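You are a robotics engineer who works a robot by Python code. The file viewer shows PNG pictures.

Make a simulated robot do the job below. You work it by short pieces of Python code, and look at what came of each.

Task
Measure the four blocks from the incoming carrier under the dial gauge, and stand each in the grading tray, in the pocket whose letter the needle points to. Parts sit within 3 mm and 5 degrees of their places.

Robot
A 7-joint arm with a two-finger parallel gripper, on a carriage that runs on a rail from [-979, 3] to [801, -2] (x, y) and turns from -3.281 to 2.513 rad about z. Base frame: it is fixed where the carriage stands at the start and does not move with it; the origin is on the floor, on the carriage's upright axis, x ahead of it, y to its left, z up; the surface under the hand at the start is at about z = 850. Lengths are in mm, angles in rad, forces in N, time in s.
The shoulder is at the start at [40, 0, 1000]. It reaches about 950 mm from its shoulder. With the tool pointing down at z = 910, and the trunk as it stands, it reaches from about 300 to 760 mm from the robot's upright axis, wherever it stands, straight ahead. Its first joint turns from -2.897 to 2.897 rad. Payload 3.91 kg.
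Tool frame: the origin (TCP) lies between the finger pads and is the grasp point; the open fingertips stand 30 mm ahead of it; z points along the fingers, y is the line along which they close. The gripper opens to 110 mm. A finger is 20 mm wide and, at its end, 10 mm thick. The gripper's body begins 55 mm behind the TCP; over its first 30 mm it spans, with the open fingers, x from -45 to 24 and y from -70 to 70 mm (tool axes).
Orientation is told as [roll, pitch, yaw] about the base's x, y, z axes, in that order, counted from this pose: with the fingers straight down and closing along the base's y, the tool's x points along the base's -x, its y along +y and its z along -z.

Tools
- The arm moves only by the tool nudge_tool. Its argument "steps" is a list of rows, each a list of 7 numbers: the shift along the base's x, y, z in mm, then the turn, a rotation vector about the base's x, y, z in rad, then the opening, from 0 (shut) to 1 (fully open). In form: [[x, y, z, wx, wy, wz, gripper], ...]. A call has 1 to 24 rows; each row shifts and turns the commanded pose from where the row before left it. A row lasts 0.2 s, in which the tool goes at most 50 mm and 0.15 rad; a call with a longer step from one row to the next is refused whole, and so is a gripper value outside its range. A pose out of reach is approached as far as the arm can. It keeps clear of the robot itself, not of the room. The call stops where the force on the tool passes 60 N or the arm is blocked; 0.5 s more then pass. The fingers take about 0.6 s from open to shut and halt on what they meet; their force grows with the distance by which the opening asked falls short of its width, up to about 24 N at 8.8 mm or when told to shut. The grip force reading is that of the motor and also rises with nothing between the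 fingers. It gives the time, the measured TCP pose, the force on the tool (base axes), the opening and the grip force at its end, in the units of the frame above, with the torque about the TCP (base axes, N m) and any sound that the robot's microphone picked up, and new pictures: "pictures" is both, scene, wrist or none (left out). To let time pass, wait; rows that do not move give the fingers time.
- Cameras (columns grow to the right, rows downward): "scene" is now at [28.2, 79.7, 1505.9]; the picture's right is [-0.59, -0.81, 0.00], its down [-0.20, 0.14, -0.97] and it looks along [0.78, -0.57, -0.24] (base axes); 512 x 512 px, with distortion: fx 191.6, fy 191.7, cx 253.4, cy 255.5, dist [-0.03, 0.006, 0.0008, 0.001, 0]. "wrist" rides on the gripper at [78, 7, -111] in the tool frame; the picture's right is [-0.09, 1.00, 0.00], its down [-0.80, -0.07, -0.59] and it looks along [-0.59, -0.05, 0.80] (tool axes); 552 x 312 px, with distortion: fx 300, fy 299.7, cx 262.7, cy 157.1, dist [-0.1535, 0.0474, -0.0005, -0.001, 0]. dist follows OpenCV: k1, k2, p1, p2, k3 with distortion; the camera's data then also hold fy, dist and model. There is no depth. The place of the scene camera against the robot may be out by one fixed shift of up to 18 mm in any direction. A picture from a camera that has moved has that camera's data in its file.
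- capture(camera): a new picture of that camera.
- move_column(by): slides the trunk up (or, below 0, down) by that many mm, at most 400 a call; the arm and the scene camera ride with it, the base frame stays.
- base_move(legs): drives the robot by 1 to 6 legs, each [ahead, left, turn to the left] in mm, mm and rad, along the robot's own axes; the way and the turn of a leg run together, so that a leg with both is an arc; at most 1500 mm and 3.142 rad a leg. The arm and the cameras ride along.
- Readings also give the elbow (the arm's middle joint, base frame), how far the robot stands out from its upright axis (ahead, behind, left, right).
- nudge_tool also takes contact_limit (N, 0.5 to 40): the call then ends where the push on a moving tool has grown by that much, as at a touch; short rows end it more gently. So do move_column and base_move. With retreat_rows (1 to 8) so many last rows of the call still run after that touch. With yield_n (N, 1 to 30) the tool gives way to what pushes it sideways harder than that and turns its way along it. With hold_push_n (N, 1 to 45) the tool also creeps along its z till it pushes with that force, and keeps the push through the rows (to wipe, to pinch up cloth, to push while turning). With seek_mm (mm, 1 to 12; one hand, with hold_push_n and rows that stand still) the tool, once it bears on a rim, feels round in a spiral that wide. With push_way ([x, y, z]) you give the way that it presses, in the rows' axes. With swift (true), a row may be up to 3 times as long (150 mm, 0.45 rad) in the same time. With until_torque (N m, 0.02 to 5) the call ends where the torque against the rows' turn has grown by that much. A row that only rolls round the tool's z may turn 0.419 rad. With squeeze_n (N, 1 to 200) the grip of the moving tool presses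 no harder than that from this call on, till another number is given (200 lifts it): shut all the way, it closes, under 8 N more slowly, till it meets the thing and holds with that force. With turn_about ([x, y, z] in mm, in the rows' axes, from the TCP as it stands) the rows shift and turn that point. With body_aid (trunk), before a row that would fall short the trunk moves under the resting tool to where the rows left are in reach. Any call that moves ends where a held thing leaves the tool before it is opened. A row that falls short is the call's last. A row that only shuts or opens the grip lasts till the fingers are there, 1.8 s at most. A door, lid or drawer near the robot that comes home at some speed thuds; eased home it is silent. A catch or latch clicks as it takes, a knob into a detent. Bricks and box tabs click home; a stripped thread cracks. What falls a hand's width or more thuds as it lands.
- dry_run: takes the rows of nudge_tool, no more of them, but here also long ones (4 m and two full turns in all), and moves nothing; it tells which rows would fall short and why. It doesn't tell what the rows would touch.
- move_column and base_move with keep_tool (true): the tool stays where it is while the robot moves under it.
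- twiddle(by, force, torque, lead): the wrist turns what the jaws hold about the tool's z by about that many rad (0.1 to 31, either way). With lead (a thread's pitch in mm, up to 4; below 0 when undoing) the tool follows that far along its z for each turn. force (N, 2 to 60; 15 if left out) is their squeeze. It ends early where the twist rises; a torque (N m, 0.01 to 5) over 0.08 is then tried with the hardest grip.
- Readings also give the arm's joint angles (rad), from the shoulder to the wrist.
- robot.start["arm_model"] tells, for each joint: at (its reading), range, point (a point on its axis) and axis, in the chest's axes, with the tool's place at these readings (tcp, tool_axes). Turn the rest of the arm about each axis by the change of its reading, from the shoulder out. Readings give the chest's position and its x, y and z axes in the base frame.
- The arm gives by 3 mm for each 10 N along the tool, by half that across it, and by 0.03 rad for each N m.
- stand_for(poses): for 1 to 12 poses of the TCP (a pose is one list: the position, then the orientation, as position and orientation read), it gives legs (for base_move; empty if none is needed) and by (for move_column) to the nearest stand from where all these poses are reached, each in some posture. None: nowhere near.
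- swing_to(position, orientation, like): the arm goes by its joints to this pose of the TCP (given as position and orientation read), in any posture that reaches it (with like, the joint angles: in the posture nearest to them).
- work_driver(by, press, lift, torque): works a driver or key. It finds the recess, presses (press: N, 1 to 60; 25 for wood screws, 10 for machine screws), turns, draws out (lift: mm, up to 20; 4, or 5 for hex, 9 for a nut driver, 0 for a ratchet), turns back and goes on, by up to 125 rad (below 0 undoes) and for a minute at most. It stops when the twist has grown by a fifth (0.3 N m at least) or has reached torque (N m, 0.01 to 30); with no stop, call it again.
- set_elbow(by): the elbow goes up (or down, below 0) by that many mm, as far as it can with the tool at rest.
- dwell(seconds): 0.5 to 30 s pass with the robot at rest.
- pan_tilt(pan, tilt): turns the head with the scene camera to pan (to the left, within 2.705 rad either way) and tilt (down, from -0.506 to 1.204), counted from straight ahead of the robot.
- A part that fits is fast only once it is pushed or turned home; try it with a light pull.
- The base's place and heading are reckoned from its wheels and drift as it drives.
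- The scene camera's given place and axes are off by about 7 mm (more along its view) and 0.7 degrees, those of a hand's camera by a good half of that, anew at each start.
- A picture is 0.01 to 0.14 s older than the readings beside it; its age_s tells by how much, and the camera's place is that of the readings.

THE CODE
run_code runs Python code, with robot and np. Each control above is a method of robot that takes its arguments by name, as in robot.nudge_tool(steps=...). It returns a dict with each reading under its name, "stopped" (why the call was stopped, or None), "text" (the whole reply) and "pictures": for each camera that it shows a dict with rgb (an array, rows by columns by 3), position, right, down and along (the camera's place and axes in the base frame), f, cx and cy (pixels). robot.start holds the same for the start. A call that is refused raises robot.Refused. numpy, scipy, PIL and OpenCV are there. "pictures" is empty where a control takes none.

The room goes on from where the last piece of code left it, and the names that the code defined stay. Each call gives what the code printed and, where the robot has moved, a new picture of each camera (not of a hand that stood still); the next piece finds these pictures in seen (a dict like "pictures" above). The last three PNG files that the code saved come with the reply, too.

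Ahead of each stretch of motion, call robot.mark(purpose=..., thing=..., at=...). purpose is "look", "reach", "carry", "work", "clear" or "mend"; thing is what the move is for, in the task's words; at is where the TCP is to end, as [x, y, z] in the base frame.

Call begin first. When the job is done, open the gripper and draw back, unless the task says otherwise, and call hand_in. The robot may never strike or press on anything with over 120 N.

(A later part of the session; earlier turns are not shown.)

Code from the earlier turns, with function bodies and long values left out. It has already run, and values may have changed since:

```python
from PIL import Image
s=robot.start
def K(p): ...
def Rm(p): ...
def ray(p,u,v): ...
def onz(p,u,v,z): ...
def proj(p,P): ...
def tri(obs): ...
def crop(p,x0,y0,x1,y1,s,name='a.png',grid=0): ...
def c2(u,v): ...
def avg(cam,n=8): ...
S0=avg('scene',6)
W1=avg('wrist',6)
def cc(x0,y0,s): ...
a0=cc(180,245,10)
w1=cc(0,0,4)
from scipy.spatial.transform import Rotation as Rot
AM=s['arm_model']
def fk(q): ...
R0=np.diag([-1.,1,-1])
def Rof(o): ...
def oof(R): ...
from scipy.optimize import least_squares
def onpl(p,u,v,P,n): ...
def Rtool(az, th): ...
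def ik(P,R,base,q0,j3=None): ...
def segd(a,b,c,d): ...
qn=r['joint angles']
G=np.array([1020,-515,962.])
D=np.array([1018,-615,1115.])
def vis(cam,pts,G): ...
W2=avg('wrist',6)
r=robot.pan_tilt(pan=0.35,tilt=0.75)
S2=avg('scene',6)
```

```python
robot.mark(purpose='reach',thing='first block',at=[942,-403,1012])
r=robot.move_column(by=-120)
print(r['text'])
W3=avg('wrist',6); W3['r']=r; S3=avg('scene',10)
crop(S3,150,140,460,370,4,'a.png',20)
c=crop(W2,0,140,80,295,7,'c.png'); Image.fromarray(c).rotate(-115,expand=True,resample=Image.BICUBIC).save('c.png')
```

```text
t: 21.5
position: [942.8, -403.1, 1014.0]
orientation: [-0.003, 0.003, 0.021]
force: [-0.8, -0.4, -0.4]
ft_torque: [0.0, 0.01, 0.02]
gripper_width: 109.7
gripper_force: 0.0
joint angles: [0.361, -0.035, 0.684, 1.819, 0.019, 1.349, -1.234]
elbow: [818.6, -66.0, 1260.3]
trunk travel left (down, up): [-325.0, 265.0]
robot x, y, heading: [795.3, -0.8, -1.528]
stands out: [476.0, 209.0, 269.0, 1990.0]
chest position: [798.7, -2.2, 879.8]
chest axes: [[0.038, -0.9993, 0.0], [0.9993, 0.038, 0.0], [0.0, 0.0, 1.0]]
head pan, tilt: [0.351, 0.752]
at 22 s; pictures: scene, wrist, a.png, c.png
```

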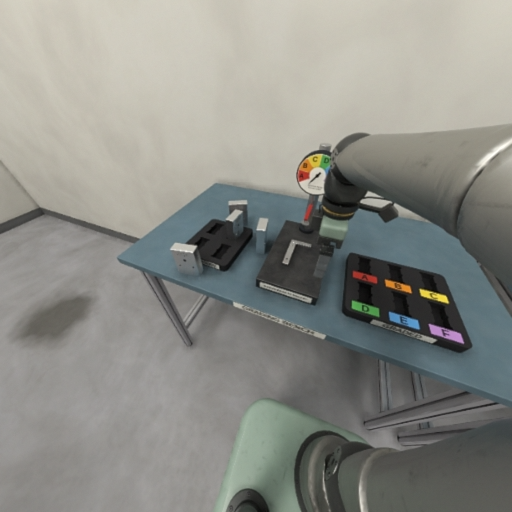

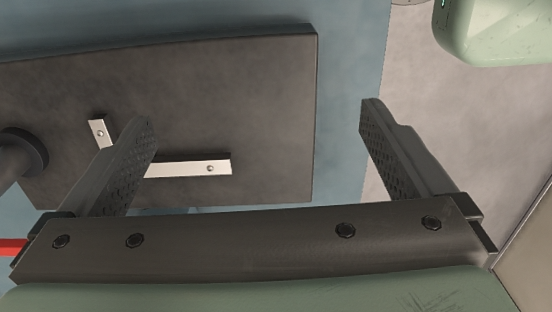

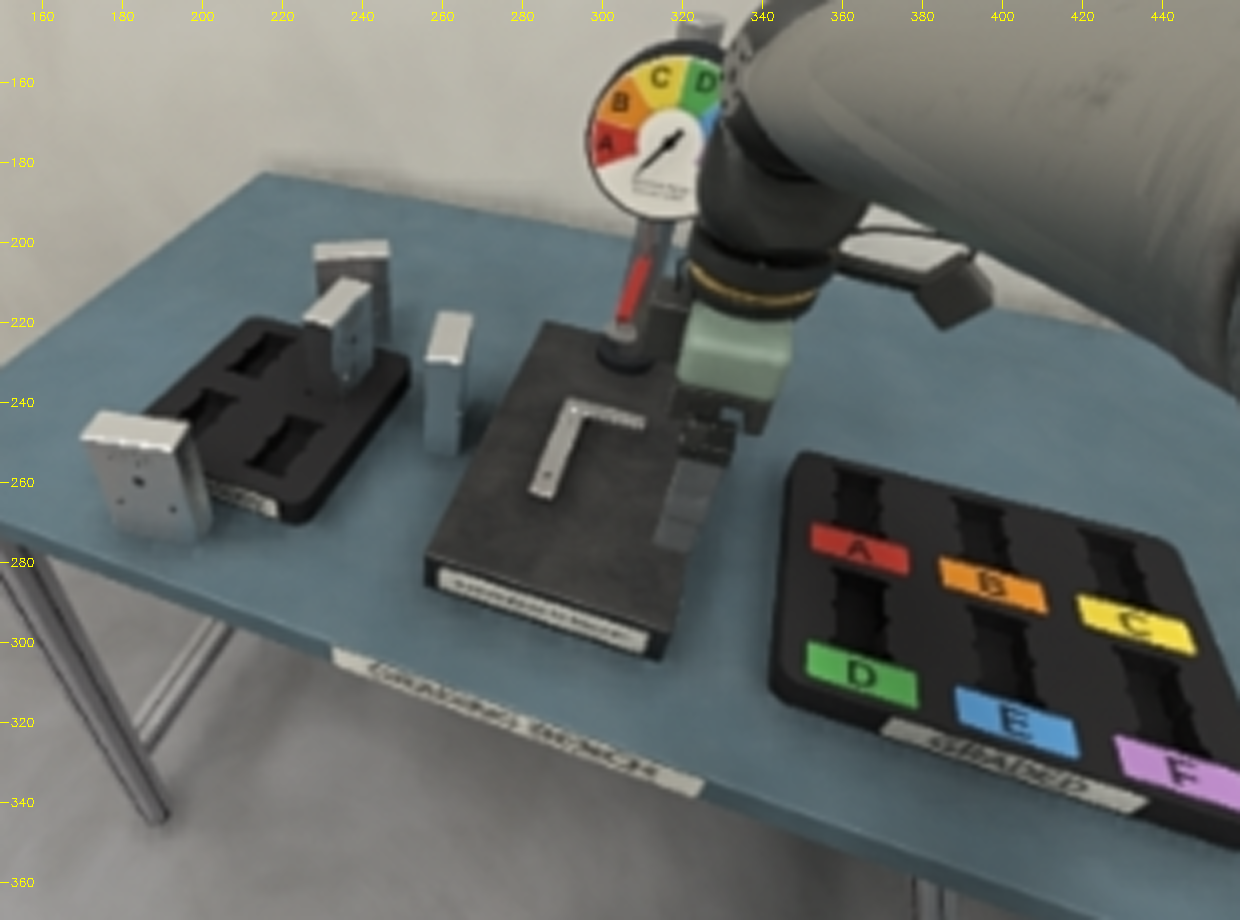

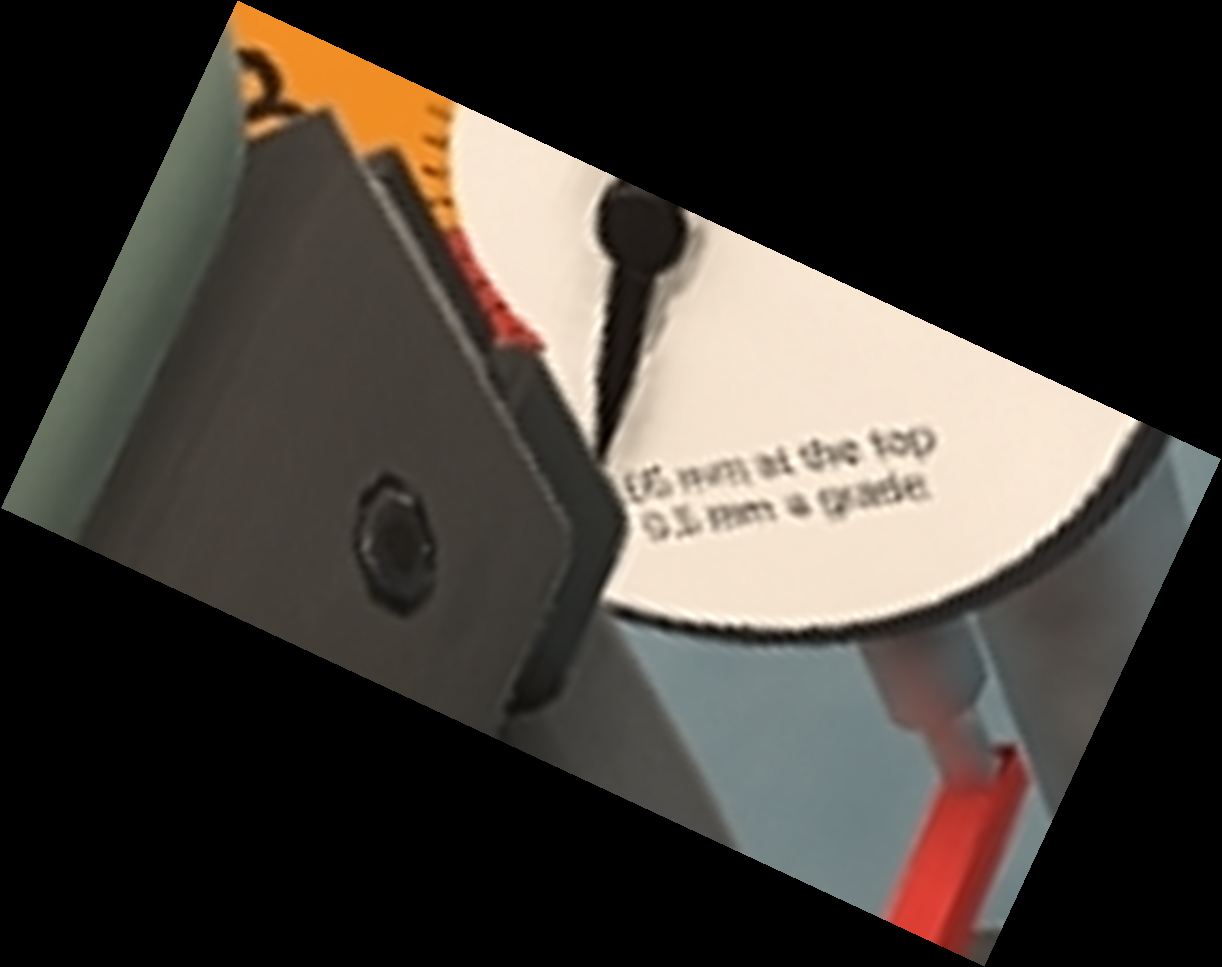

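```python
crop(W2,0,0,320,230,4,'a.png',20)
crop(W3,0,0,330,260,4,'b.png',20)
crop(S3,160,190,330,310,8,'c.png',10)
for p in (W2,W3): print({k:v for k,v in p.items() if k not in('rgb','r')})
```

```text
{'position': array([ 864.3, -396.5, 1244.7]), 'right': array([ 0.07,  1.  , -0.  ]), 'down': array([ 0.8 , -0.05,  0.59]), 'along': array([ 0.59, -0.04, -0.81]), 'f': 300.0, 'cx': 262.7, 'cy': 157.1, 'fy': 299.7, 'dist': array([-0.15,  0.05, -0.  , -0.  ,  0.  ]), 'model': 'radial', 'age_s': 0.11}
{'position': array([ 864.1, -396.2, 1124.6]), 'right': array([ 0.07,  1.  , -0.  ]), 'down': array([ 0.8 , -0.05,  0.59]), 'along': array([ 0.59, -0.04, -0.81]), 'f': 300.0, 'cx': 262.7, 'cy': 157.1, 'fy': 299.7, 'dist': array([-0.15,  0.05, -0.  , -0.  ,  0.  ]), 'model': 'radial', 'age_s': 0.137}
at 22 s; pictures: a.png, b.png, c.png
```

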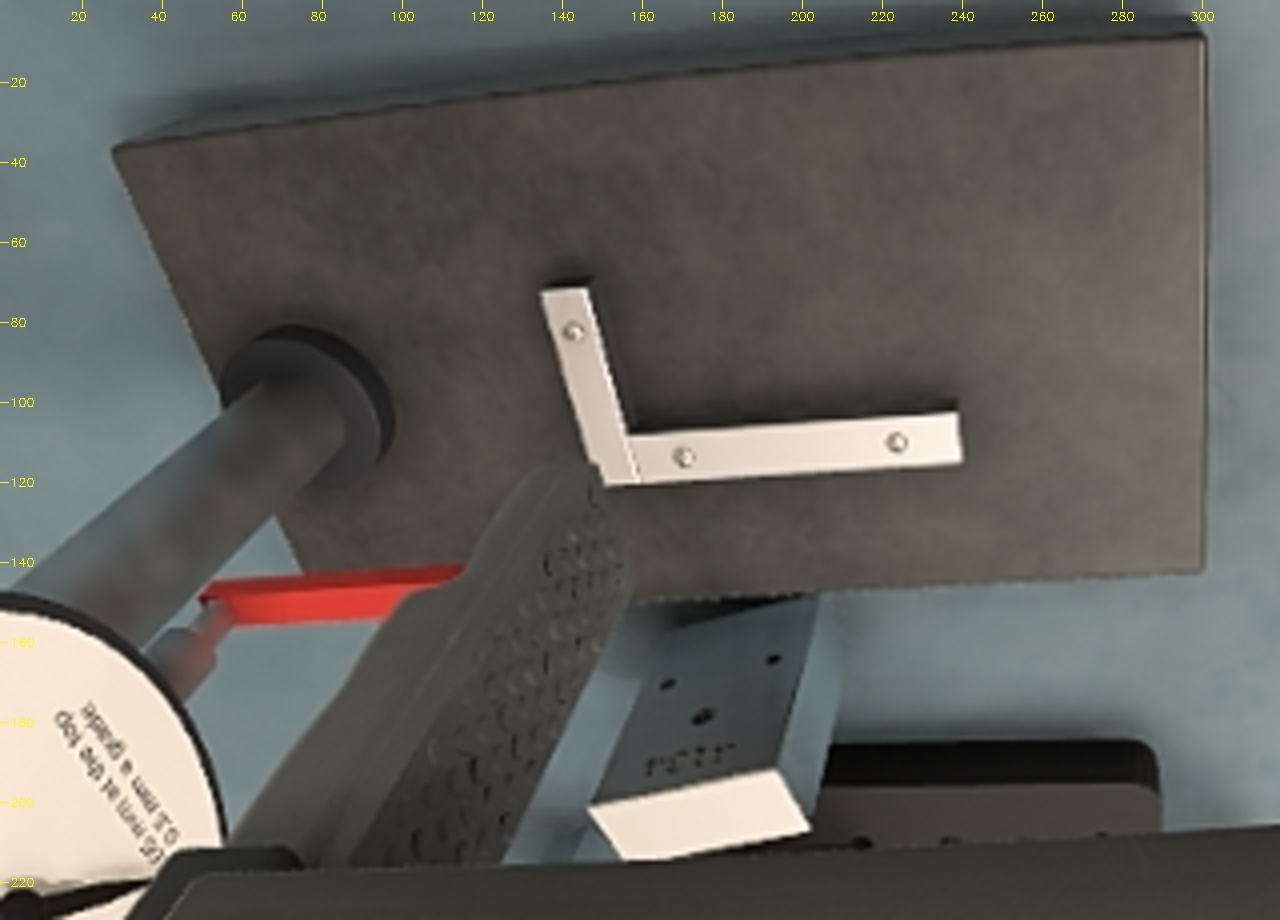

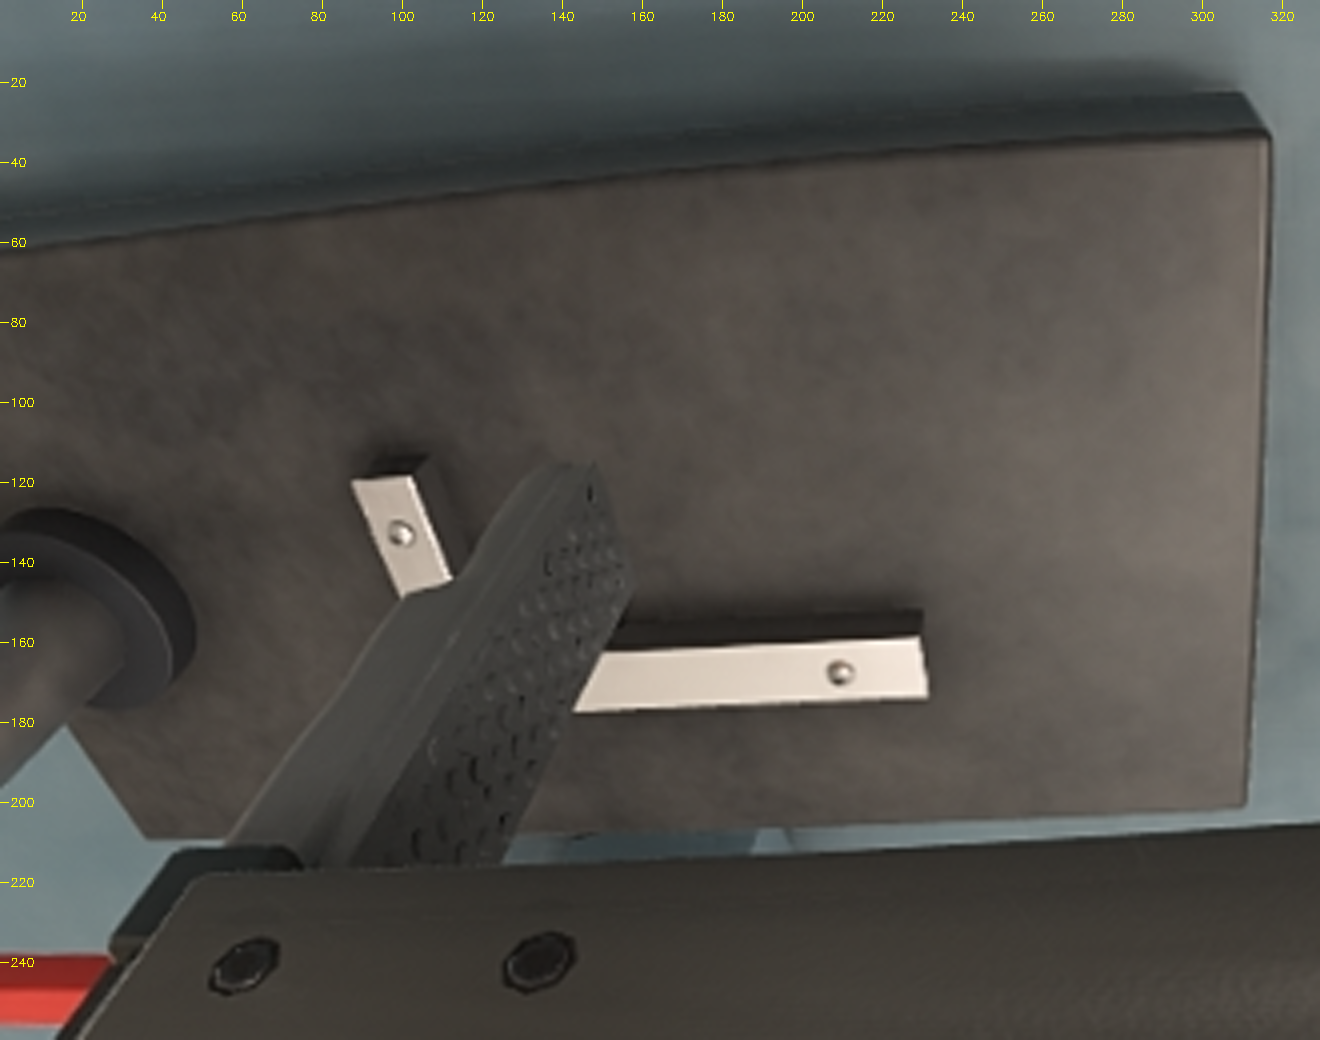

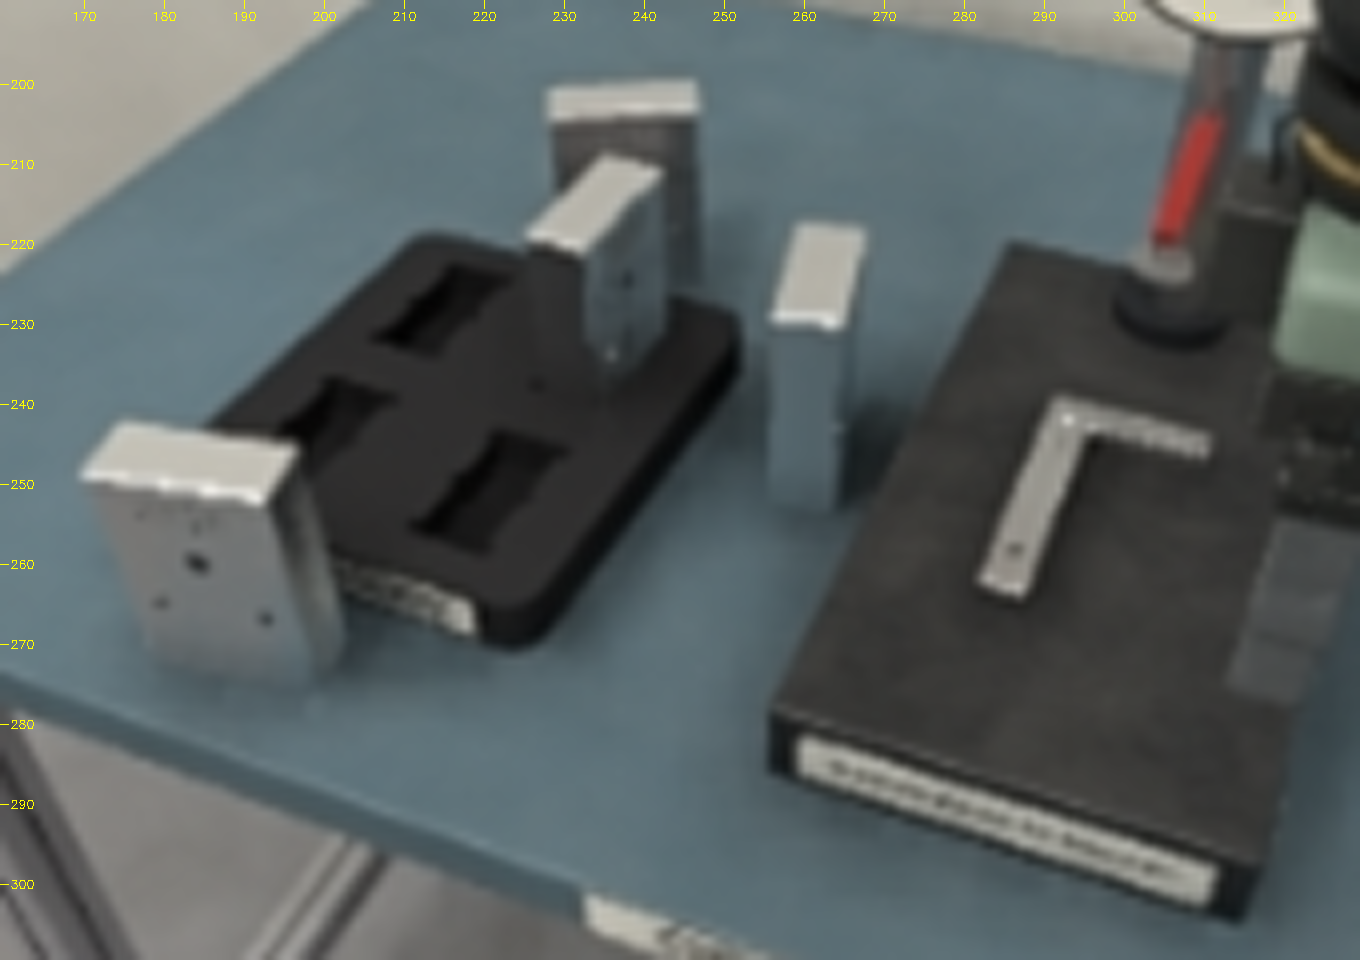

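```python
w=cc(0,0,4); s3=cc(160,190,8)
pairs=dict(pFL=((1206,38),(1271,135)),pFR=((1205,572),(1247,805)),sc1=((573,331),(401,534)),sc3=((897,442),(840,672)),fe_in=((958,411),(920,636)),fe_out=((963,462),(929,696)),fs_in=((587,287),(411,475)),fs_out=((541,291),(351,480)),fe_bot=((958,398),(923,608)),pFLb=((1188,17),(1243,91)))
for n,(a,b) in pairs.items(): print(n,tri([(W2,*w(*a)),(W3,*w(*b))]))
for z in (885,893):
    print(z,[onz(W2,*w(*q),z) for q in [(958,411),(628,436),(587,287)]],[onz(S3,*s3(*q),z) for q in [(1022,600),(1090,437),(1207,458)]])
print([onz(S3,*s3(*q),882) for q in [(1260,862),(772,708),(1010,241)]])
for z in (935,945,955):
    print('z',z)
    P=np.array([onz(W2,*w(*a),z) for a in [(588,806),(778,768),(812,828)]]); e=np.diff(P,axis=0); print('Pw',(P[0]+P[2])/2,[(round(np.linalg.norm(x),1),round(np.degrees(np.arctan2(x[1],x[0])),1)) for x in e])
    for n,q in dict(P=[(797,223),(867,228),(841,327),(772,321)],F=[(122,422),(300,445),(266,503),(80,475)],C=[(607,154),(664,169),(581,251),(526,237)],B=[(546,90),(697,79),(701,111),(548,122)]).items():
        P=np.array([onz(S3,*s3(*a),z) for a in q]); e=[P[(i+1)%4]-P[i] for i in range(4)]
        print(n,P.mean(0),[(round(np.linalg.norm(x)),round(np.degrees(np.arctan2(x[1],x[0])))) for x in e])
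print(tri([(W2,*w(778,768)),(S3,*s3(841,327))]),onz(S3,*s3(836,512),850))
```

```text
pFL (array([ 927.85, -356.01,  866.52]), [array([ 0.3, -0.3]), array([-0.5,  0.4])])
pFR (array([1110.69, -358.29,  878.08]), [array([ 0.2, -0. ]), array([-0.3,  0. ])])
sc1 (array([ 992.39, -556.17,  898.84]), [array([-0.2, -0.2]), array([0.3, 0.2])])
sc3 (array([1040.75, -460.79,  896.15]), [array([-0.3, -0.1]), array([0.4, 0.1])])
fe_in (array([1031.24, -439.76,  896.02]), [array([-0.3, -0. ]), array([0.4, 0.1])])
fe_out (array([1049.93, -440.17,  895.72]), [array([-0.2, -0. ]), array([0.3, 0. ])])
fs_in (array([ 979.09, -548.96,  896.61]), [array([-0.5, -0.5]), array([0.8, 0.6])])
fs_out (array([ 978.5 , -563.42,  897.67]), [array([-0.5, -0.5]), array([0.7, 0.6])])
fe_bot (array([1034.04, -441.  ,  880.36]), [array([-0.2, -0. ]), array([0.2, 0. ])])
pFLb (array([ 927.36, -357.03,  826.2 ]), [array([ 0.7, -0.6]), array([-1. ,  0.8])])
885 [array([1036.62, -440.76,  885.  ]), array([1036.84, -554.02,  885.  ]), array([ 983.65, -553.53,  885.  ])] [array([1045.87, -465.12,  885.  ]), array([1043.89, -577.06,  885.  ]), array([ 992.08, -582.51,  885.  ])]
893 [array([1032.78, -439.77,  893.  ]), array([1033.  , -550.52,  893.  ]), array([ 980.99, -550.03,  893.  ])] [array([1044.76, -457.17,  893.  ]), array([1042.81, -567.09,  893.  ]), array([ 991.93, -572.44,  893.  ])]
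[array([ 936.83, -375.93,  882.  ]), array([1119.33, -376.63,  882.  ]), array([1121.22, -726.28,  882.  ])]
z 935
Pw [1168.51 -549.31  935.  ] [(np.float64(77.5), np.float64(101.3)), (np.float64(31.3), np.float64(11.6))]
P [1178.65 -583.96  935.  ] [(34, -165), (82, 101), (30, 14), (81, -77)]
F [1363.5  -365.91  935.  ] [(78, -169), (35, 103), (79, 10), (34, -79)]
C [1301.6  -601.19  935.  ] [(33, 175), (83, 87), (30, -2), (85, -91)]
B [1334.18 -699.57  935.  ] [(83, -149), (37, 117), (81, 31), (36, -60)]
z 945
Pw [1158.69 -544.37  945.  ] [(np.float64(75.0), np.float64(101.3)), (np.float64(30.3), np.float64(11.6))]
P [1173.7  -569.74  945.  ] [(33, -165), (80, 101), (30, 14), (79, -77)]
F [1353.86 -357.23  945.  ] [(76, -169), (34, 103), (77, 10), (33, -79)]
C [1293.54 -586.54  945.  ] [(33, 175), (81, 87), (29, -2), (82, -91)]
B [1325.29 -682.42  945.  ] [(81, -149), (36, 117), (79, 31), (35, -60)]
z 955
Pw [1148.87 -539.44  955.  ] [(np.float64(72.5), np.float64(101.3)), (np.float64(29.3), np.float64(11.6))]
P [1168.76 -555.52  955.  ] [(32, -165), (78, 101), (29, 14), (77, -77)]
F [1344.22 -348.55  955.  ] [(74, -169), (33, 103), (75, 10), (32, -79)]
C [1285.47 -571.88  955.  ] [(32, 175), (79, 87), (28, -2), (80, -91)]
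B [1316.4  -665.26  955.  ] [(79, -149), (35, 117), (77, 31), (34, -60)]
(array([1139.17, -512.16,  953.83]), [array([-1.9,  5.9]), array([1.2, 2.3])]) [1145.09 -522.6   850.  ]
at 22 s; pictures: none, as the robot has not moved
```

```python
from scipy.spatial.transform import Slerp
LOG=[]
def cur(): return np.array(r['position'],float),Rof(r['orientation'])
def azth(R):
    y=R[:,1]; az=np.arctan2(-y[0],y[1]); z=R[:,2]; return az,np.arctan2(z[0]*np.cos(az)+z[1]*np.sin(az),-z[2])
def plan(wps,g0,rad=25,vmax=42,wmax=.13,start=None):
    # wps: list of (pos,R,grip); corners rounded, eased at both ends
    p,R=start or cur(); P=[p]+[np.array(a[0],float) for a in wps]; Rs=[R]+[a[1] for a in wps]; Gs=[g0]+[a[2] for a in wps]
    T=[0]
    for i in range(len(wps)):
        T.append(T[-1]+max(np.linalg.norm(P[i+1]-P[i])/vmax,Rot.from_matrix(Rs[i+1]@Rs[i].T).magnitude()*1.08/wmax,1e-3))
    A=np.array([azth(x) for x in Rs]); A[:,0]=np.unwrap(A[:,0])
    E=np.array([Rot.from_matrix(x@Rtool(*a).T).as_rotvec() for x,a in zip(Rs,A)])
    X=np.c_[np.array(P),A,E,Gs]; T=np.array(T)
    lin=lambda t:np.array([np.interp(t,T,X[:,j]) for j in range(9)])
    def at(t):
        for i in range(1,len(T)-1):
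            h=min(rad/vmax,(T[i]-T[i-1])/2,(T[i+1]-T[i])/2)
            if abs(t-T[i])<h:
                u=(t-T[i]+h)/(2*h); return (1-u)**2*lin(T[i]-h)+2*u*(1-u)*X[i]+u*u*lin(T[i]+h)
        return lin(t)
    n=max(2,int(np.ceil(T[-1]+1.8))); v=np.minimum(1,np.minimum(np.arange(n)+1,n-np.arange(n))*.37); ts=np.r_[0,np.cumsum(v)]/v.sum()*T[-1]
    Y=[at(t) for t in ts]; RR=[Rot.from_rotvec(y[5:8]).as_matrix()@Rtool(y[3],y[4]) for y in Y]
    return [[*map(float,Y[i+1][:3]-Y[i][:3]),*map(float,Rot.from_matrix(RR[i+1]@RR[i].T).as_rotvec()),float(np.clip(Y[i+1][8],0,1))] for i in range(n)]
def show():
    a=np.degrees(azth(Rof(r['orientation'])))
    print('t',r['t'],'pos',r['position'],'az,th',a,'lean',round(np.degrees(Rof(r['orientation'])[2,1]),2),'F',r['force'],'T',r['ft_torque'],'w',r['gripper_width'],r['gripper_force'],'q',r['joint angles'],'stop',r['stopped'],[ (k,r[k]) for k in r if 'sound' in k or 'hear' in k])
def run(rows,**kw):
    global r
    for i in range(0,len(rows),24):
        r=robot.nudge_tool(steps=rows[i:i+24],**kw); LOG.append(r); show()
        if r['stopped']: break
def wpic(n=6):
    p=avg('wrist',n); p['r']=r; return p
TH=np.radians(45)
RP=Rtool(np.radians(-78.6),TH); pre=np.array([1152,-541,927])-105*RP[:,2]
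rows=plan([([1105,-400,1010],Rtool(np.radians(-64),np.radians(37)),.7),(pre,RP,.66)],1,rad=60)
print(len(rows),pre,robot.dry_run(steps=rows)['text'])
robot.mark(purpose='reach',thing='first block',at=pre.round().tolist())
run(rows); print(r['text'])
W4=wpic(); crop(W4,0,0,552,312,2.5,'a.png',20)
```

```text
15 [1137.32 -468.22 1001.25] every row is in reach
t 25.5 pos [1136.0, -470.3, 999.7] az,th [-78.66  44.92] lean 0.41 F [-0.5, 0.5, 0.7] T [-0.03, 0.0, 0.02] w 71.8 0.2 q [1.208, -0.304, 1.791, 1.887, -0.159, 0.49, 0.658] stop None []
t: 25.5
position: [1136.0, -470.3, 999.7]
orientation: [0.01, -0.784, -1.38]
force: [-0.5, 0.5, 0.7]
ft_torque: [-0.03, 0.0, 0.02]
gripper_width: 71.8
gripper_force: 0.2
joint angles: [1.208, -0.304, 1.791, 1.887, -0.159, 0.49, 0.658]
elbow: [924.5, -28.8, 1238.1]
joints allow a turn about the tool's z of: [0.0, -4.014]
trunk travel left (down, up): [-325.0, 265.0]
robot x, y, heading: [795.3, -0.8, -1.528]
stands out: [514.0, 209.0, 372.0, 1990.0]
chest position: [798.7, -2.2, 879.4]
chest axes: [[0.038, -0.9993, 0.0], [0.9993, 0.038, 0.0], [0.0, 0.0, 1.0]]
head pan, tilt: [0.351, 0.752]
at 26 s; pictures: scene, wrist, a.png
```

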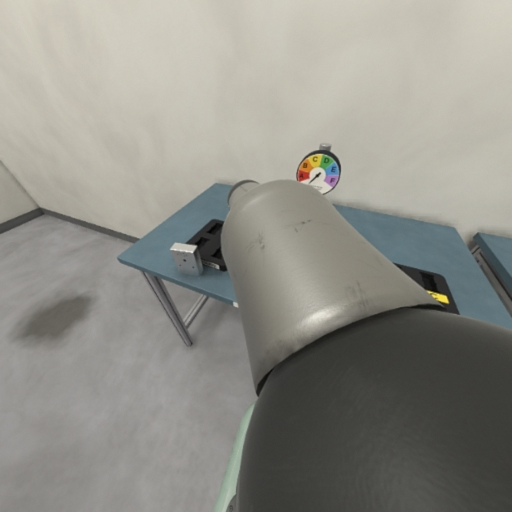

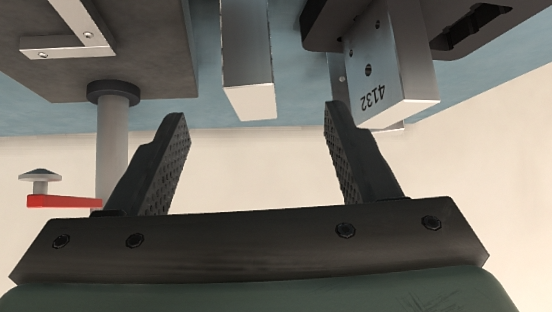

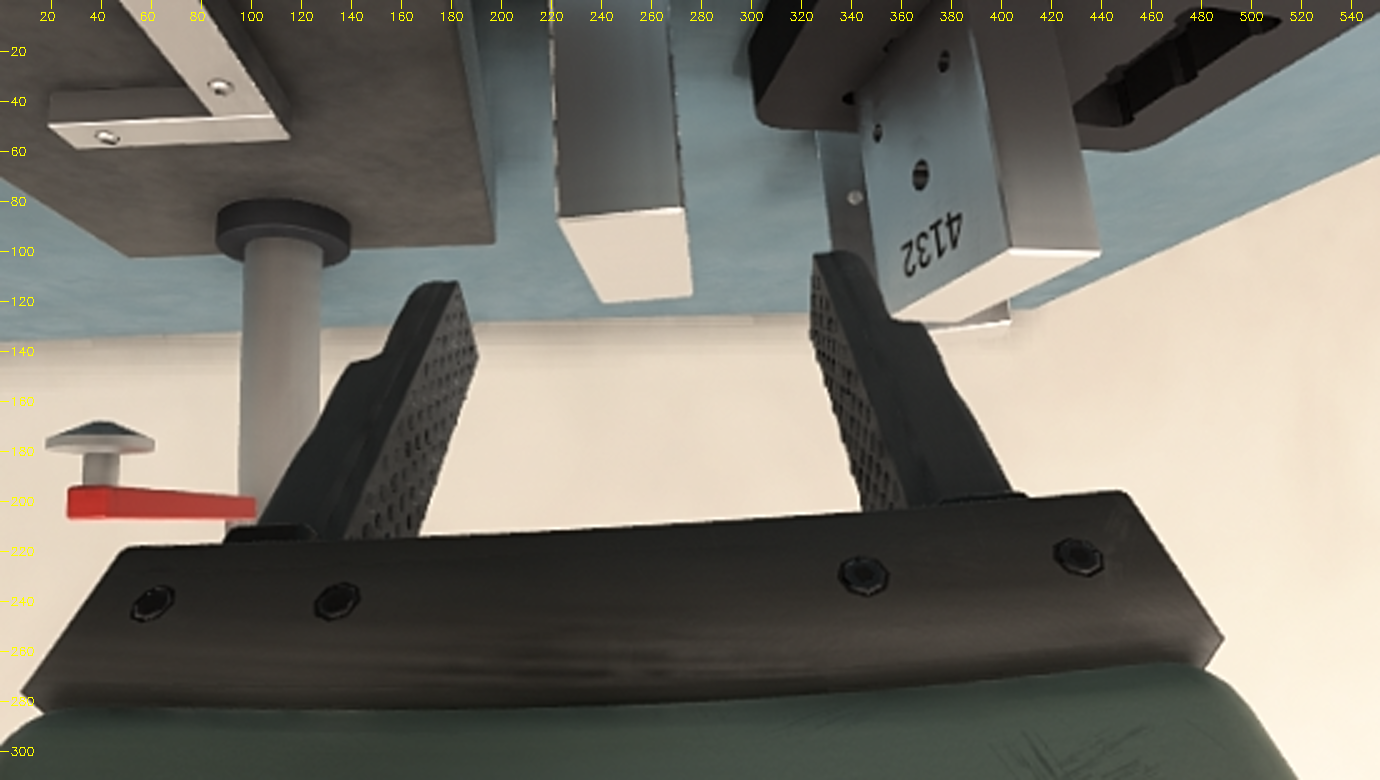

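```python
np.set_printoptions(precision=4,suppress=True)
W0=dict(s['pictures']['wrist']); W0['r']=s
for p in (W0,W2,W3,W4):
    R=Rof(p['r']['orientation']); print(R.T@(p['position']-np.array(p['r']['position'])),(Rm(p)@R).ravel())
crop(W4,0,0,210,220,6,'a.png',10)
crop(W4,200,0,450,160,6,'b.png',10)
crop(W3,110,85,410,175,5,'c.png',10)
```

```text
[  78.7099    8.2    -109.8213] [-0.0883  0.9961 -0.0003 -0.8004 -0.071  -0.5951 -0.5928 -0.0523  0.8037]
[  77.9784    8.3195 -112.6749] [-0.0907  0.9958  0.0015 -0.8006 -0.0721 -0.5949 -0.5924 -0.0553  0.8038]
[  78.8692    8.2199 -110.389 ] [-0.0896  0.9959  0.0006 -0.8013 -0.0717 -0.5939 -0.5915 -0.0538  0.8046]
[  78.7222    6.6045 -112.0532] [-0.0878  0.9961  0.0015 -0.7999 -0.0697 -0.5961 -0.5937 -0.0536  0.8029]
at 26 s; pictures: a.png, b.png, c.png
```

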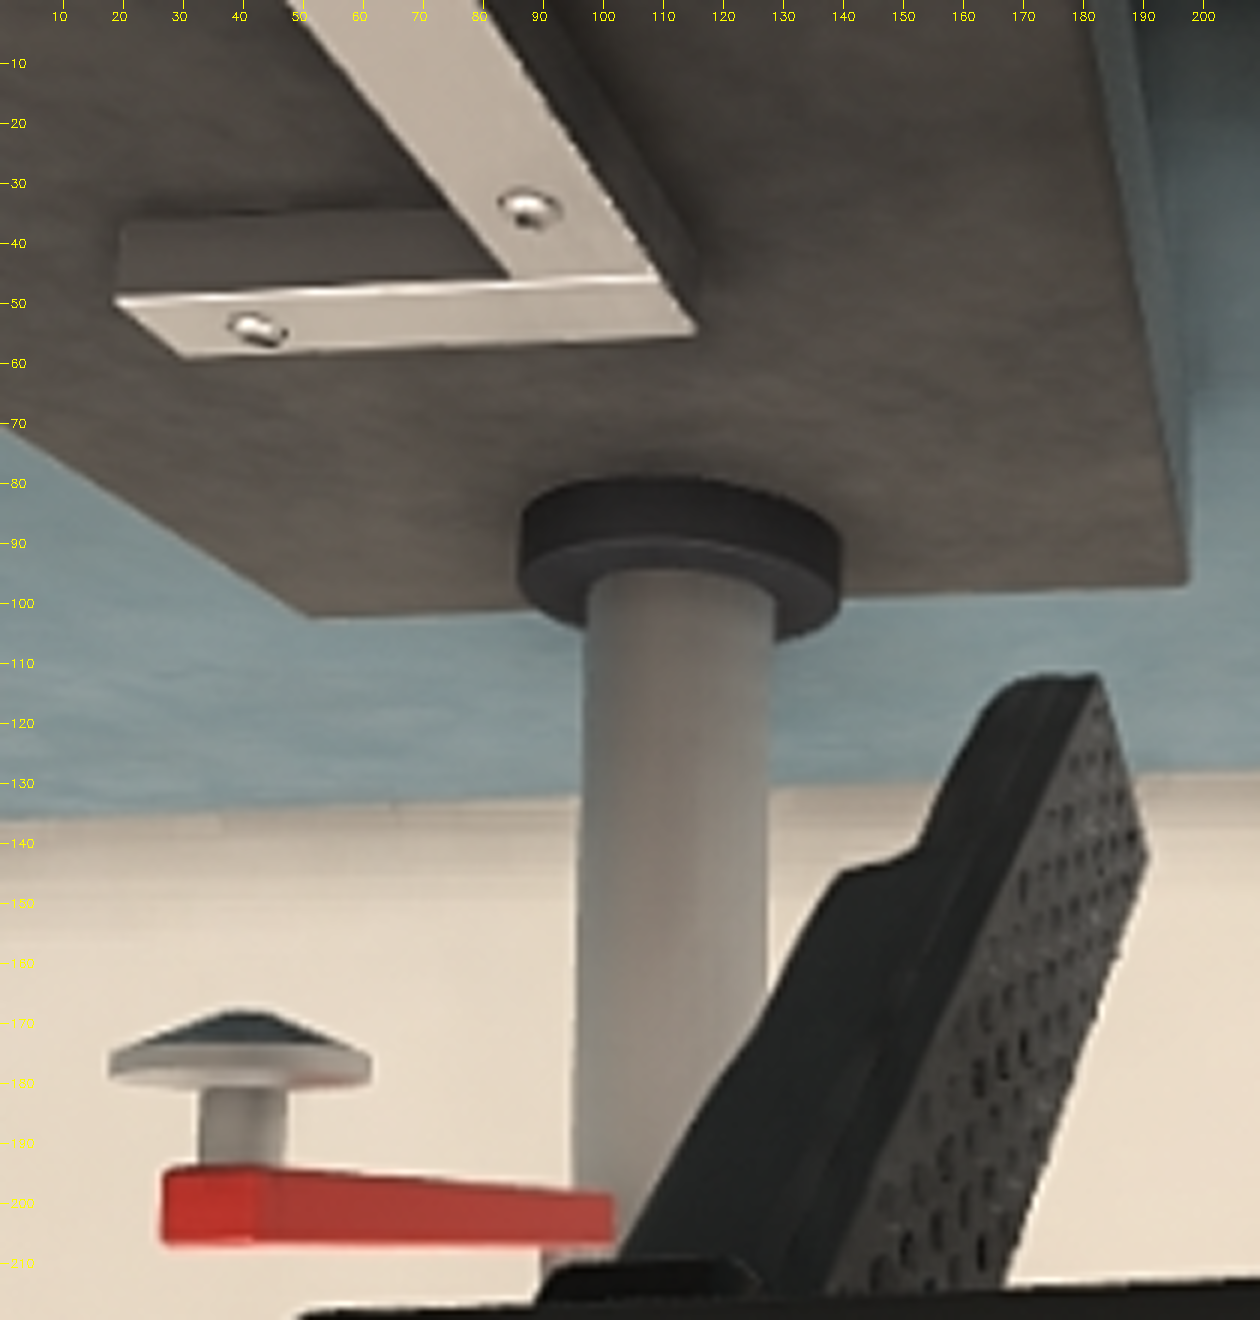

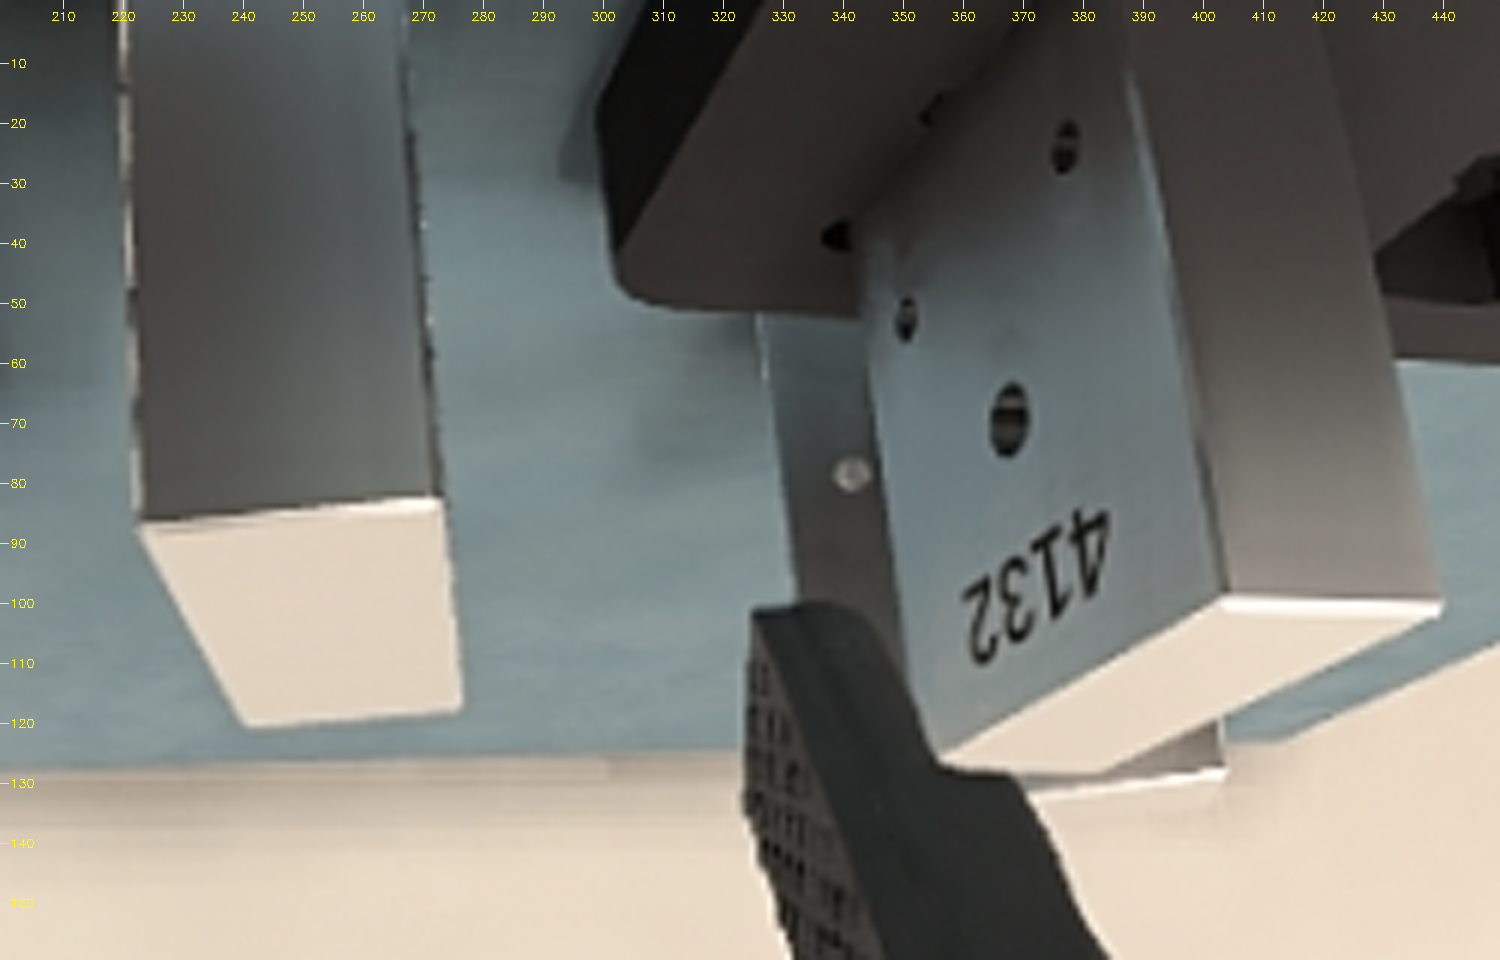

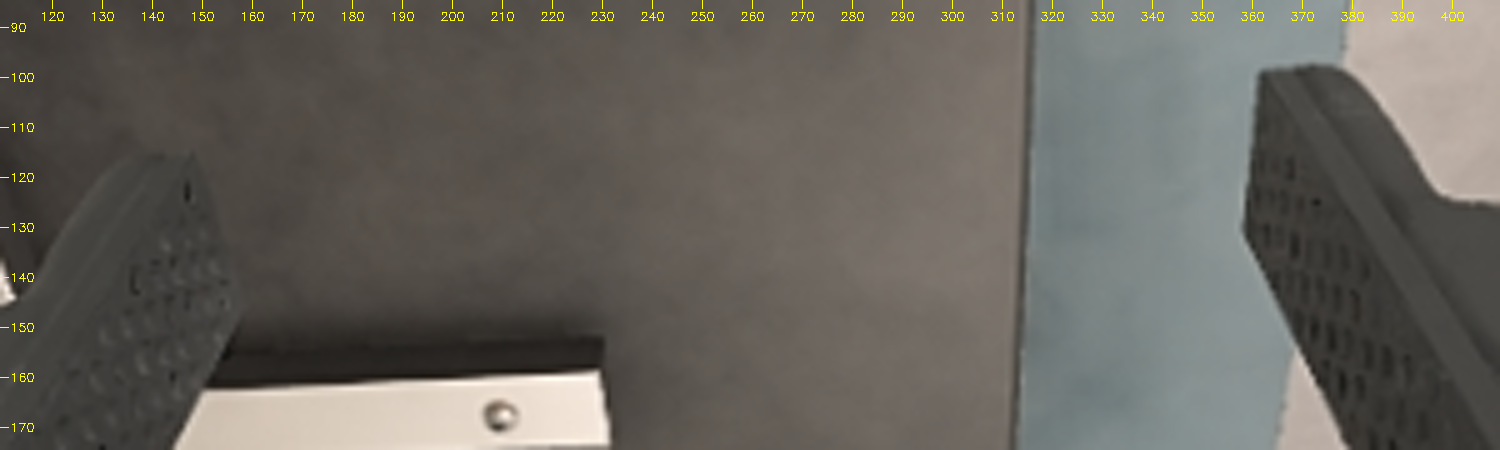

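```python
np.set_printoptions(precision=2,suppress=True)
MR=Rot.from_matrix(np.array([[-0.0889,0.996,0.0],[-0.8005,-0.0713,-0.595],[-0.5926,-0.053,0.8037]])).as_matrix(); MP=np.array([78.4,7.0,-111.2])
def toolof(p):
    R=Rot.from_matrix(Rm(p).T@MR).as_matrix(); return np.array(p['position'])-R@MP,R
def Rz(a): c,s_=np.cos(a),np.sin(a); return np.array([[c,-s_,0],[s_,c,0],[0,0,1.]])
PAR={}; OBS=[]; PICS={}; EXTRA=[]
def par(n,v,sd): v=np.atleast_1d(np.array(v,float)); PAR[n]=[v.copy(),v.copy(),np.ones(len(v))*np.array(sd,float)]
def V(): return {k:v[0] for k,v in PAR.items()}
def addpic(n,p,kind='w'):
    PICS[n]=(p,kind); par('e'+n,np.zeros(6),[.3]*3+[.0007]*3)
def fix(p,v=None,kind='w',e=None):
    v=v or V(); d=v['m'+kind]+(0 if e is None else e); R=Rot.from_matrix(Rm(p)).as_matrix(); q=dict(p)
    q['position']=np.array(p['position'])+R.T@d[:3]; R2=Rot.from_rotvec(d[3:]).as_matrix()@R; q['right'],q['down'],q['along']=R2; return q
def cam(n,v=None):
    v=v or V(); return fix(PICS[n][0],v,PICS[n][1],v['e'+n])
def ob(n,fn,uv,sd=.5,tag=''): OBS.append((n,fn,np.array(uv,float),sd,tag))
def solve(show_=(),thr=2.5):
    ks=list(PAR); ix=np.cumsum([0]+[len(PAR[k][0]) for k in ks]); x0=np.concatenate([PAR[k][0] for k in ks]); m=np.concatenate([PAR[k][1] for k in ks]); sd=np.concatenate([PAR[k][2] for k in ks])
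    groups={n:[o for o in OBS if o[0]==n] for n in PICS}; groups={n:g for n,g in groups.items() if g}
    def f(x):
        v={k:x[ix[i]:ix[i+1]] for i,k in enumerate(ks)}; e=[]
        for n,g in groups.items():
            e.append(((proj(cam(n,v),[o[1](v) for o in g])-np.array([o[2] for o in g]))/np.array([o[3] for o in g])[:,None]).ravel())
        return np.concatenate(e+[np.atleast_1d(fn(v)) for fn in EXTRA]+[(x-m)/sd])
    so=least_squares(f,x0,x_scale=np.minimum(sd,5),loss='soft_l1',f_scale=2.,max_nfev=25,ftol=1e-5); C=np.sqrt(np.diag(np.linalg.inv(so.jac.T@so.jac)))
    for i,k in enumerate(ks):
        PAR[k][0]=so.x[ix[i]:ix[i+1]]
        if k in show_: print(k,np.round(PAR[k][0],3).tolist(),'+-',np.round(C[ix[i]:ix[i+1]],3).tolist())
    oo=[o for g in groups.values() for o in g]; E=so.fun[:2*len(oo)].reshape(-1,2); print('rms',E.std().round(2),[(o[0],o[4],(e*o[3]).round(1).tolist()) for o,e in zip(oo,E) if np.abs(e).max()>thr])
par('mw',np.zeros(6),[3,3,4,.006,.006,.006]); par('ms',np.zeros(6),[12,12,14,.012,.012,.012])
par('g',[1031,-549,880,0],[30,30,30,.1])  # inner fence corner on the plate, yaw
par('gd',[15,110,18,52,15,-105,78,190,-145,30],20) # fence h, long len, long w, short len, short w, plate x0,x1,y0,y1, thickness
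par('bd',[72,29,105],10); par('P',[1150,-540,955,np.radians(101.3)],[30,30,30,.2]); par('C',[1280,-560,960,np.radians(90)],[30,30,30,.2]); par('F',[1340,-340,955,np.radians(10)],[30,30,30,.2]); par('B',[1310,-650,955,np.radians(30)],[30,30,30,.2]); par('tip',[-15,36,100],30)
def gp(fn): return lambda v:v['g'][:3]+Rz(v['g'][3])@np.array(fn(v['gd']),float)
GP=dict(corner=gp(lambda d:[0,0,d[0]]),fe_in=gp(lambda d:[0,d[1],d[0]]),fe_out=gp(lambda d:[d[2],d[1],d[0]]),fe_bot=gp(lambda d:[0,d[1],0]),fs_in=gp(lambda d:[-d[3],0,d[0]]),fs_bot=gp(lambda d:[-d[3],0,0]),fs_out=gp(lambda d:[-d[3],-d[4],d[0]]),fo=gp(lambda d:[d[2],-d[4],d[0]]),
 pFL=gp(lambda d:[d[5],d[7],0]),pFR=gp(lambda d:[d[6],d[7],0]),pBL=gp(lambda d:[d[5],d[8],0]),pBR=gp(lambda d:[d[6],d[8],0]),pFLb=gp(lambda d:[d[5],d[7],-d[9]]),tip=lambda v:v['g'][:3]+Rz(v['g'][3])@v['tip'])
def bp(n,a,b,c=0): return lambda v:v[n][:3]+Rz(v[n][3])@(v['bd']*[a/2,b/2,-c])
def tp(n,fn):
    o,R=toolof(PICS[n][0]); return lambda v:o+R@np.array(fn(v),float)
for n,p in dict(W2=W2,W3=W3,W4=W4).items(): addpic(n,p)
addpic('S3',S3,'s')
a4=cc(0,0,6); b4=cc(200,0,6); f3=cc(110,85,5)
for n,(a,b) in pairs.items():
    if n in GP:
        if n!='pFLb': ob('W2',GP[n],w(*a),.5,n)
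        ob('W3',GP[n],w(*b),.5,n)
for n,a in dict(corner=(628,436),fo=(604,487),pBL=(111,150)).items(): ob('W2',GP[n],w(*a),.5,n)
ob('W3',GP['pBR'],w(145,839),.5,'pBR'); ob('W3',GP['fs_bot'],w(429,455),.7,'fsb')
for n,a in dict(corner=(513,279),fs_in=(113,299),fs_bot=(122,222),fs_out=(183,359),fo=(699,334),pBL=(308,619),pBR=(1190,584),tip=(242,1010)).items(): ob('W4',GP[n],a4(*a),.5,n)
for n,a in dict(fe_in=(1022,600),corner=(1090,437),fs_in=(1207,458),pFL=(1260,862),pFR=(772,708),pBR=(1010,241),fo=(1056,396),fe_out=(977,588),pFLb=(1243,921)).items(): ob('S3',GP[n],s3(*a),.5,n)
ob('S3',GP['tip'],s3(1163,272),1,'tip')
# block corner signs: a along yaw, b to its left
for (a,b),q in {(1,1):(135,524),(1,-1):(443,497),(-1,-1):(464,709),(-1,1):(243,729)}.items(): ob('W4',bp('P',a,b),b4(*q),.6,'P')
for (a,b),q in {(-1,1):(588,806),(1,1):(778,768),(1,-1):(812,828)}.items(): ob('W2',bp('P',a,b),w(*q),.5,'P')
for (a,b),q in {(1,1):(1223,596),(1,-1):(1446,604),(-1,1):(930,759)}.items(): ob('W4',bp('C',a,b),b4(*q),.8,'C')
ob('W4',bp('B',1,1),b4(1226,772),.8,'B')
for n,d in dict(P={(-1,-1):(797,223),(-1,1):(867,228),(1,1):(841,327),(1,-1):(772,321)},F={(1,-1):(122,422),(-1,-1):(300,445),(-1,1):(266,503),(1,1):(80,475)},C={(-1,-1):(607,154),(-1,1):(664,169),(1,1):(581,251),(1,-1):(526,237)},B={(1,-1):(546,90),(-1,-1):(697,79),(-1,1):(701,111),(1,1):(548,122)}).items():
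    for (a,b),q in d.items(): ob('S3',bp(n,a,b),s3(*q),.6,n)
ob('S3',bp('P',1,1,1),s3(836,512),.8,'Pb'); ob('S3',bp('F',-1,1,1),s3(316,690),1,'Fb')
EXTRA+= [lambda v:(v['P'][2]-v['bd'][2]-v['g'][2]+v['gd'][9])/1., lambda v:(v['F'][2]-v['P'][2])/1.5, lambda v:(v['B'][2]-v['P'][2])/1.5]
par('fg',[10,30,0],[1,.7,.7])
for n,wd,cv,d in [('W3',110,f3,{(1,-1):(192,153),(-1,-1):(244,305),(1,1):(1259,72),(-1,1):(1243,232)}),('W4',72.2,a4,{(1,-1):(1099,674),(-1,-1):(1150,858)}),('W4',72.2,b4,{(1,1):(752,609),(-1,1):(743,803)})]:
    for (a,b),q in d.items(): ob(n,tp(n,lambda v,a=a,b=b,wd=wd:[a*v['fg'][0],b*(wd/2+v['fg'][2]),v['fg'][1]]),cv(*q),.6,'fing')
solve(['mw','ms','g','gd','bd','P','C','F','B','tip','fg'])
print(toolof(W4)[0],np.degrees(azth(toolof(W4)[1])))
```

```text
mw [4.376, -2.182, -0.056, -0.002, 0.0, 0.003] +- [0.504, 0.603, 0.733, 0.002, 0.003, 0.002]
ms [13.252, 10.027, -3.308, 0.009, -0.001, -0.002] +- [4.165, 4.203, 2.835, 0.006, 0.006, 0.005]
g [1024.182, -541.073, 891.19, -0.002] +- [0.364, 0.505, 0.831, 0.003]
gd [11.019, 106.769, 18.083, 49.917, 14.574, -104.898, 71.71, 185.452, -145.309, 38.494] +- [0.402, 0.398, 0.367, 0.333, 0.368, 0.389, 0.596, 0.532, 0.691, 1.624]
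bd [73.113, 30.015, 101.505] +- [0.74, 0.365, 1.826]
P [1145.35, -534.246, 954.154, 1.777] +- [0.294, 0.86, 0.586, 0.006]
C [1254.983, -540.255, 961.246, 1.538] +- [1.929, 2.937, 1.138, 0.015]
F [1319.021, -335.149, 954.166, 0.178] +- [2.905, 2.515, 1.583, 0.027]
B [1288.231, -640.502, 954.93, 0.513] +- [2.625, 4.066, 1.328, 0.049]
tip [-18.672, 14.006, 101.954] +- [2.321, 3.878, 0.844]
fg [9.826, 29.611, 1.19] +- [0.143, 0.7, 0.273]
rms 0.65 []
[1135.36 -469.61 1000.25] [-78.68  44.99]
at 26 s; pictures: none, as the robot has not moved
```

```python
def cur():
    return toolof(robot.capture(camera='wrist')['pictures']['wrist'])
def here():
    p,R=cur(); print('  tool',p,np.degrees(azth(R)),'lean',round(np.degrees(R[2,1]),2))
v=V(); RP=Rtool(v['P'][3]-np.pi,TH); tgt=v['P'][:3]-[0,0,22]
robot.mark(purpose='reach',thing='first block',at=tgt.round().tolist())
run(plan([(tgt,RP,.5)],.66,vmax=30)); here(); print(tgt)
W5=wpic(); crop(W5,0,0,552,312,2.5,'a.png',20)
```

```text
t 27.1 pos [1144.7, -534.3, 931.5] az,th [-78.42  45.03] lean -0.04 F [-0.1, 0.6, -0.4] T [0.0, -0.04, 0.02] w 53.9 0.1 q [1.669, -0.447, 2.159, 1.834, 0.042, 0.33, 0.478] stop None []
  tool [1144.01 -532.72  931.43] [-78.38  44.96] lean -0.09
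[1145.35 -534.25  932.15]
at 27 s; pictures: scene, wrist, a.png
```

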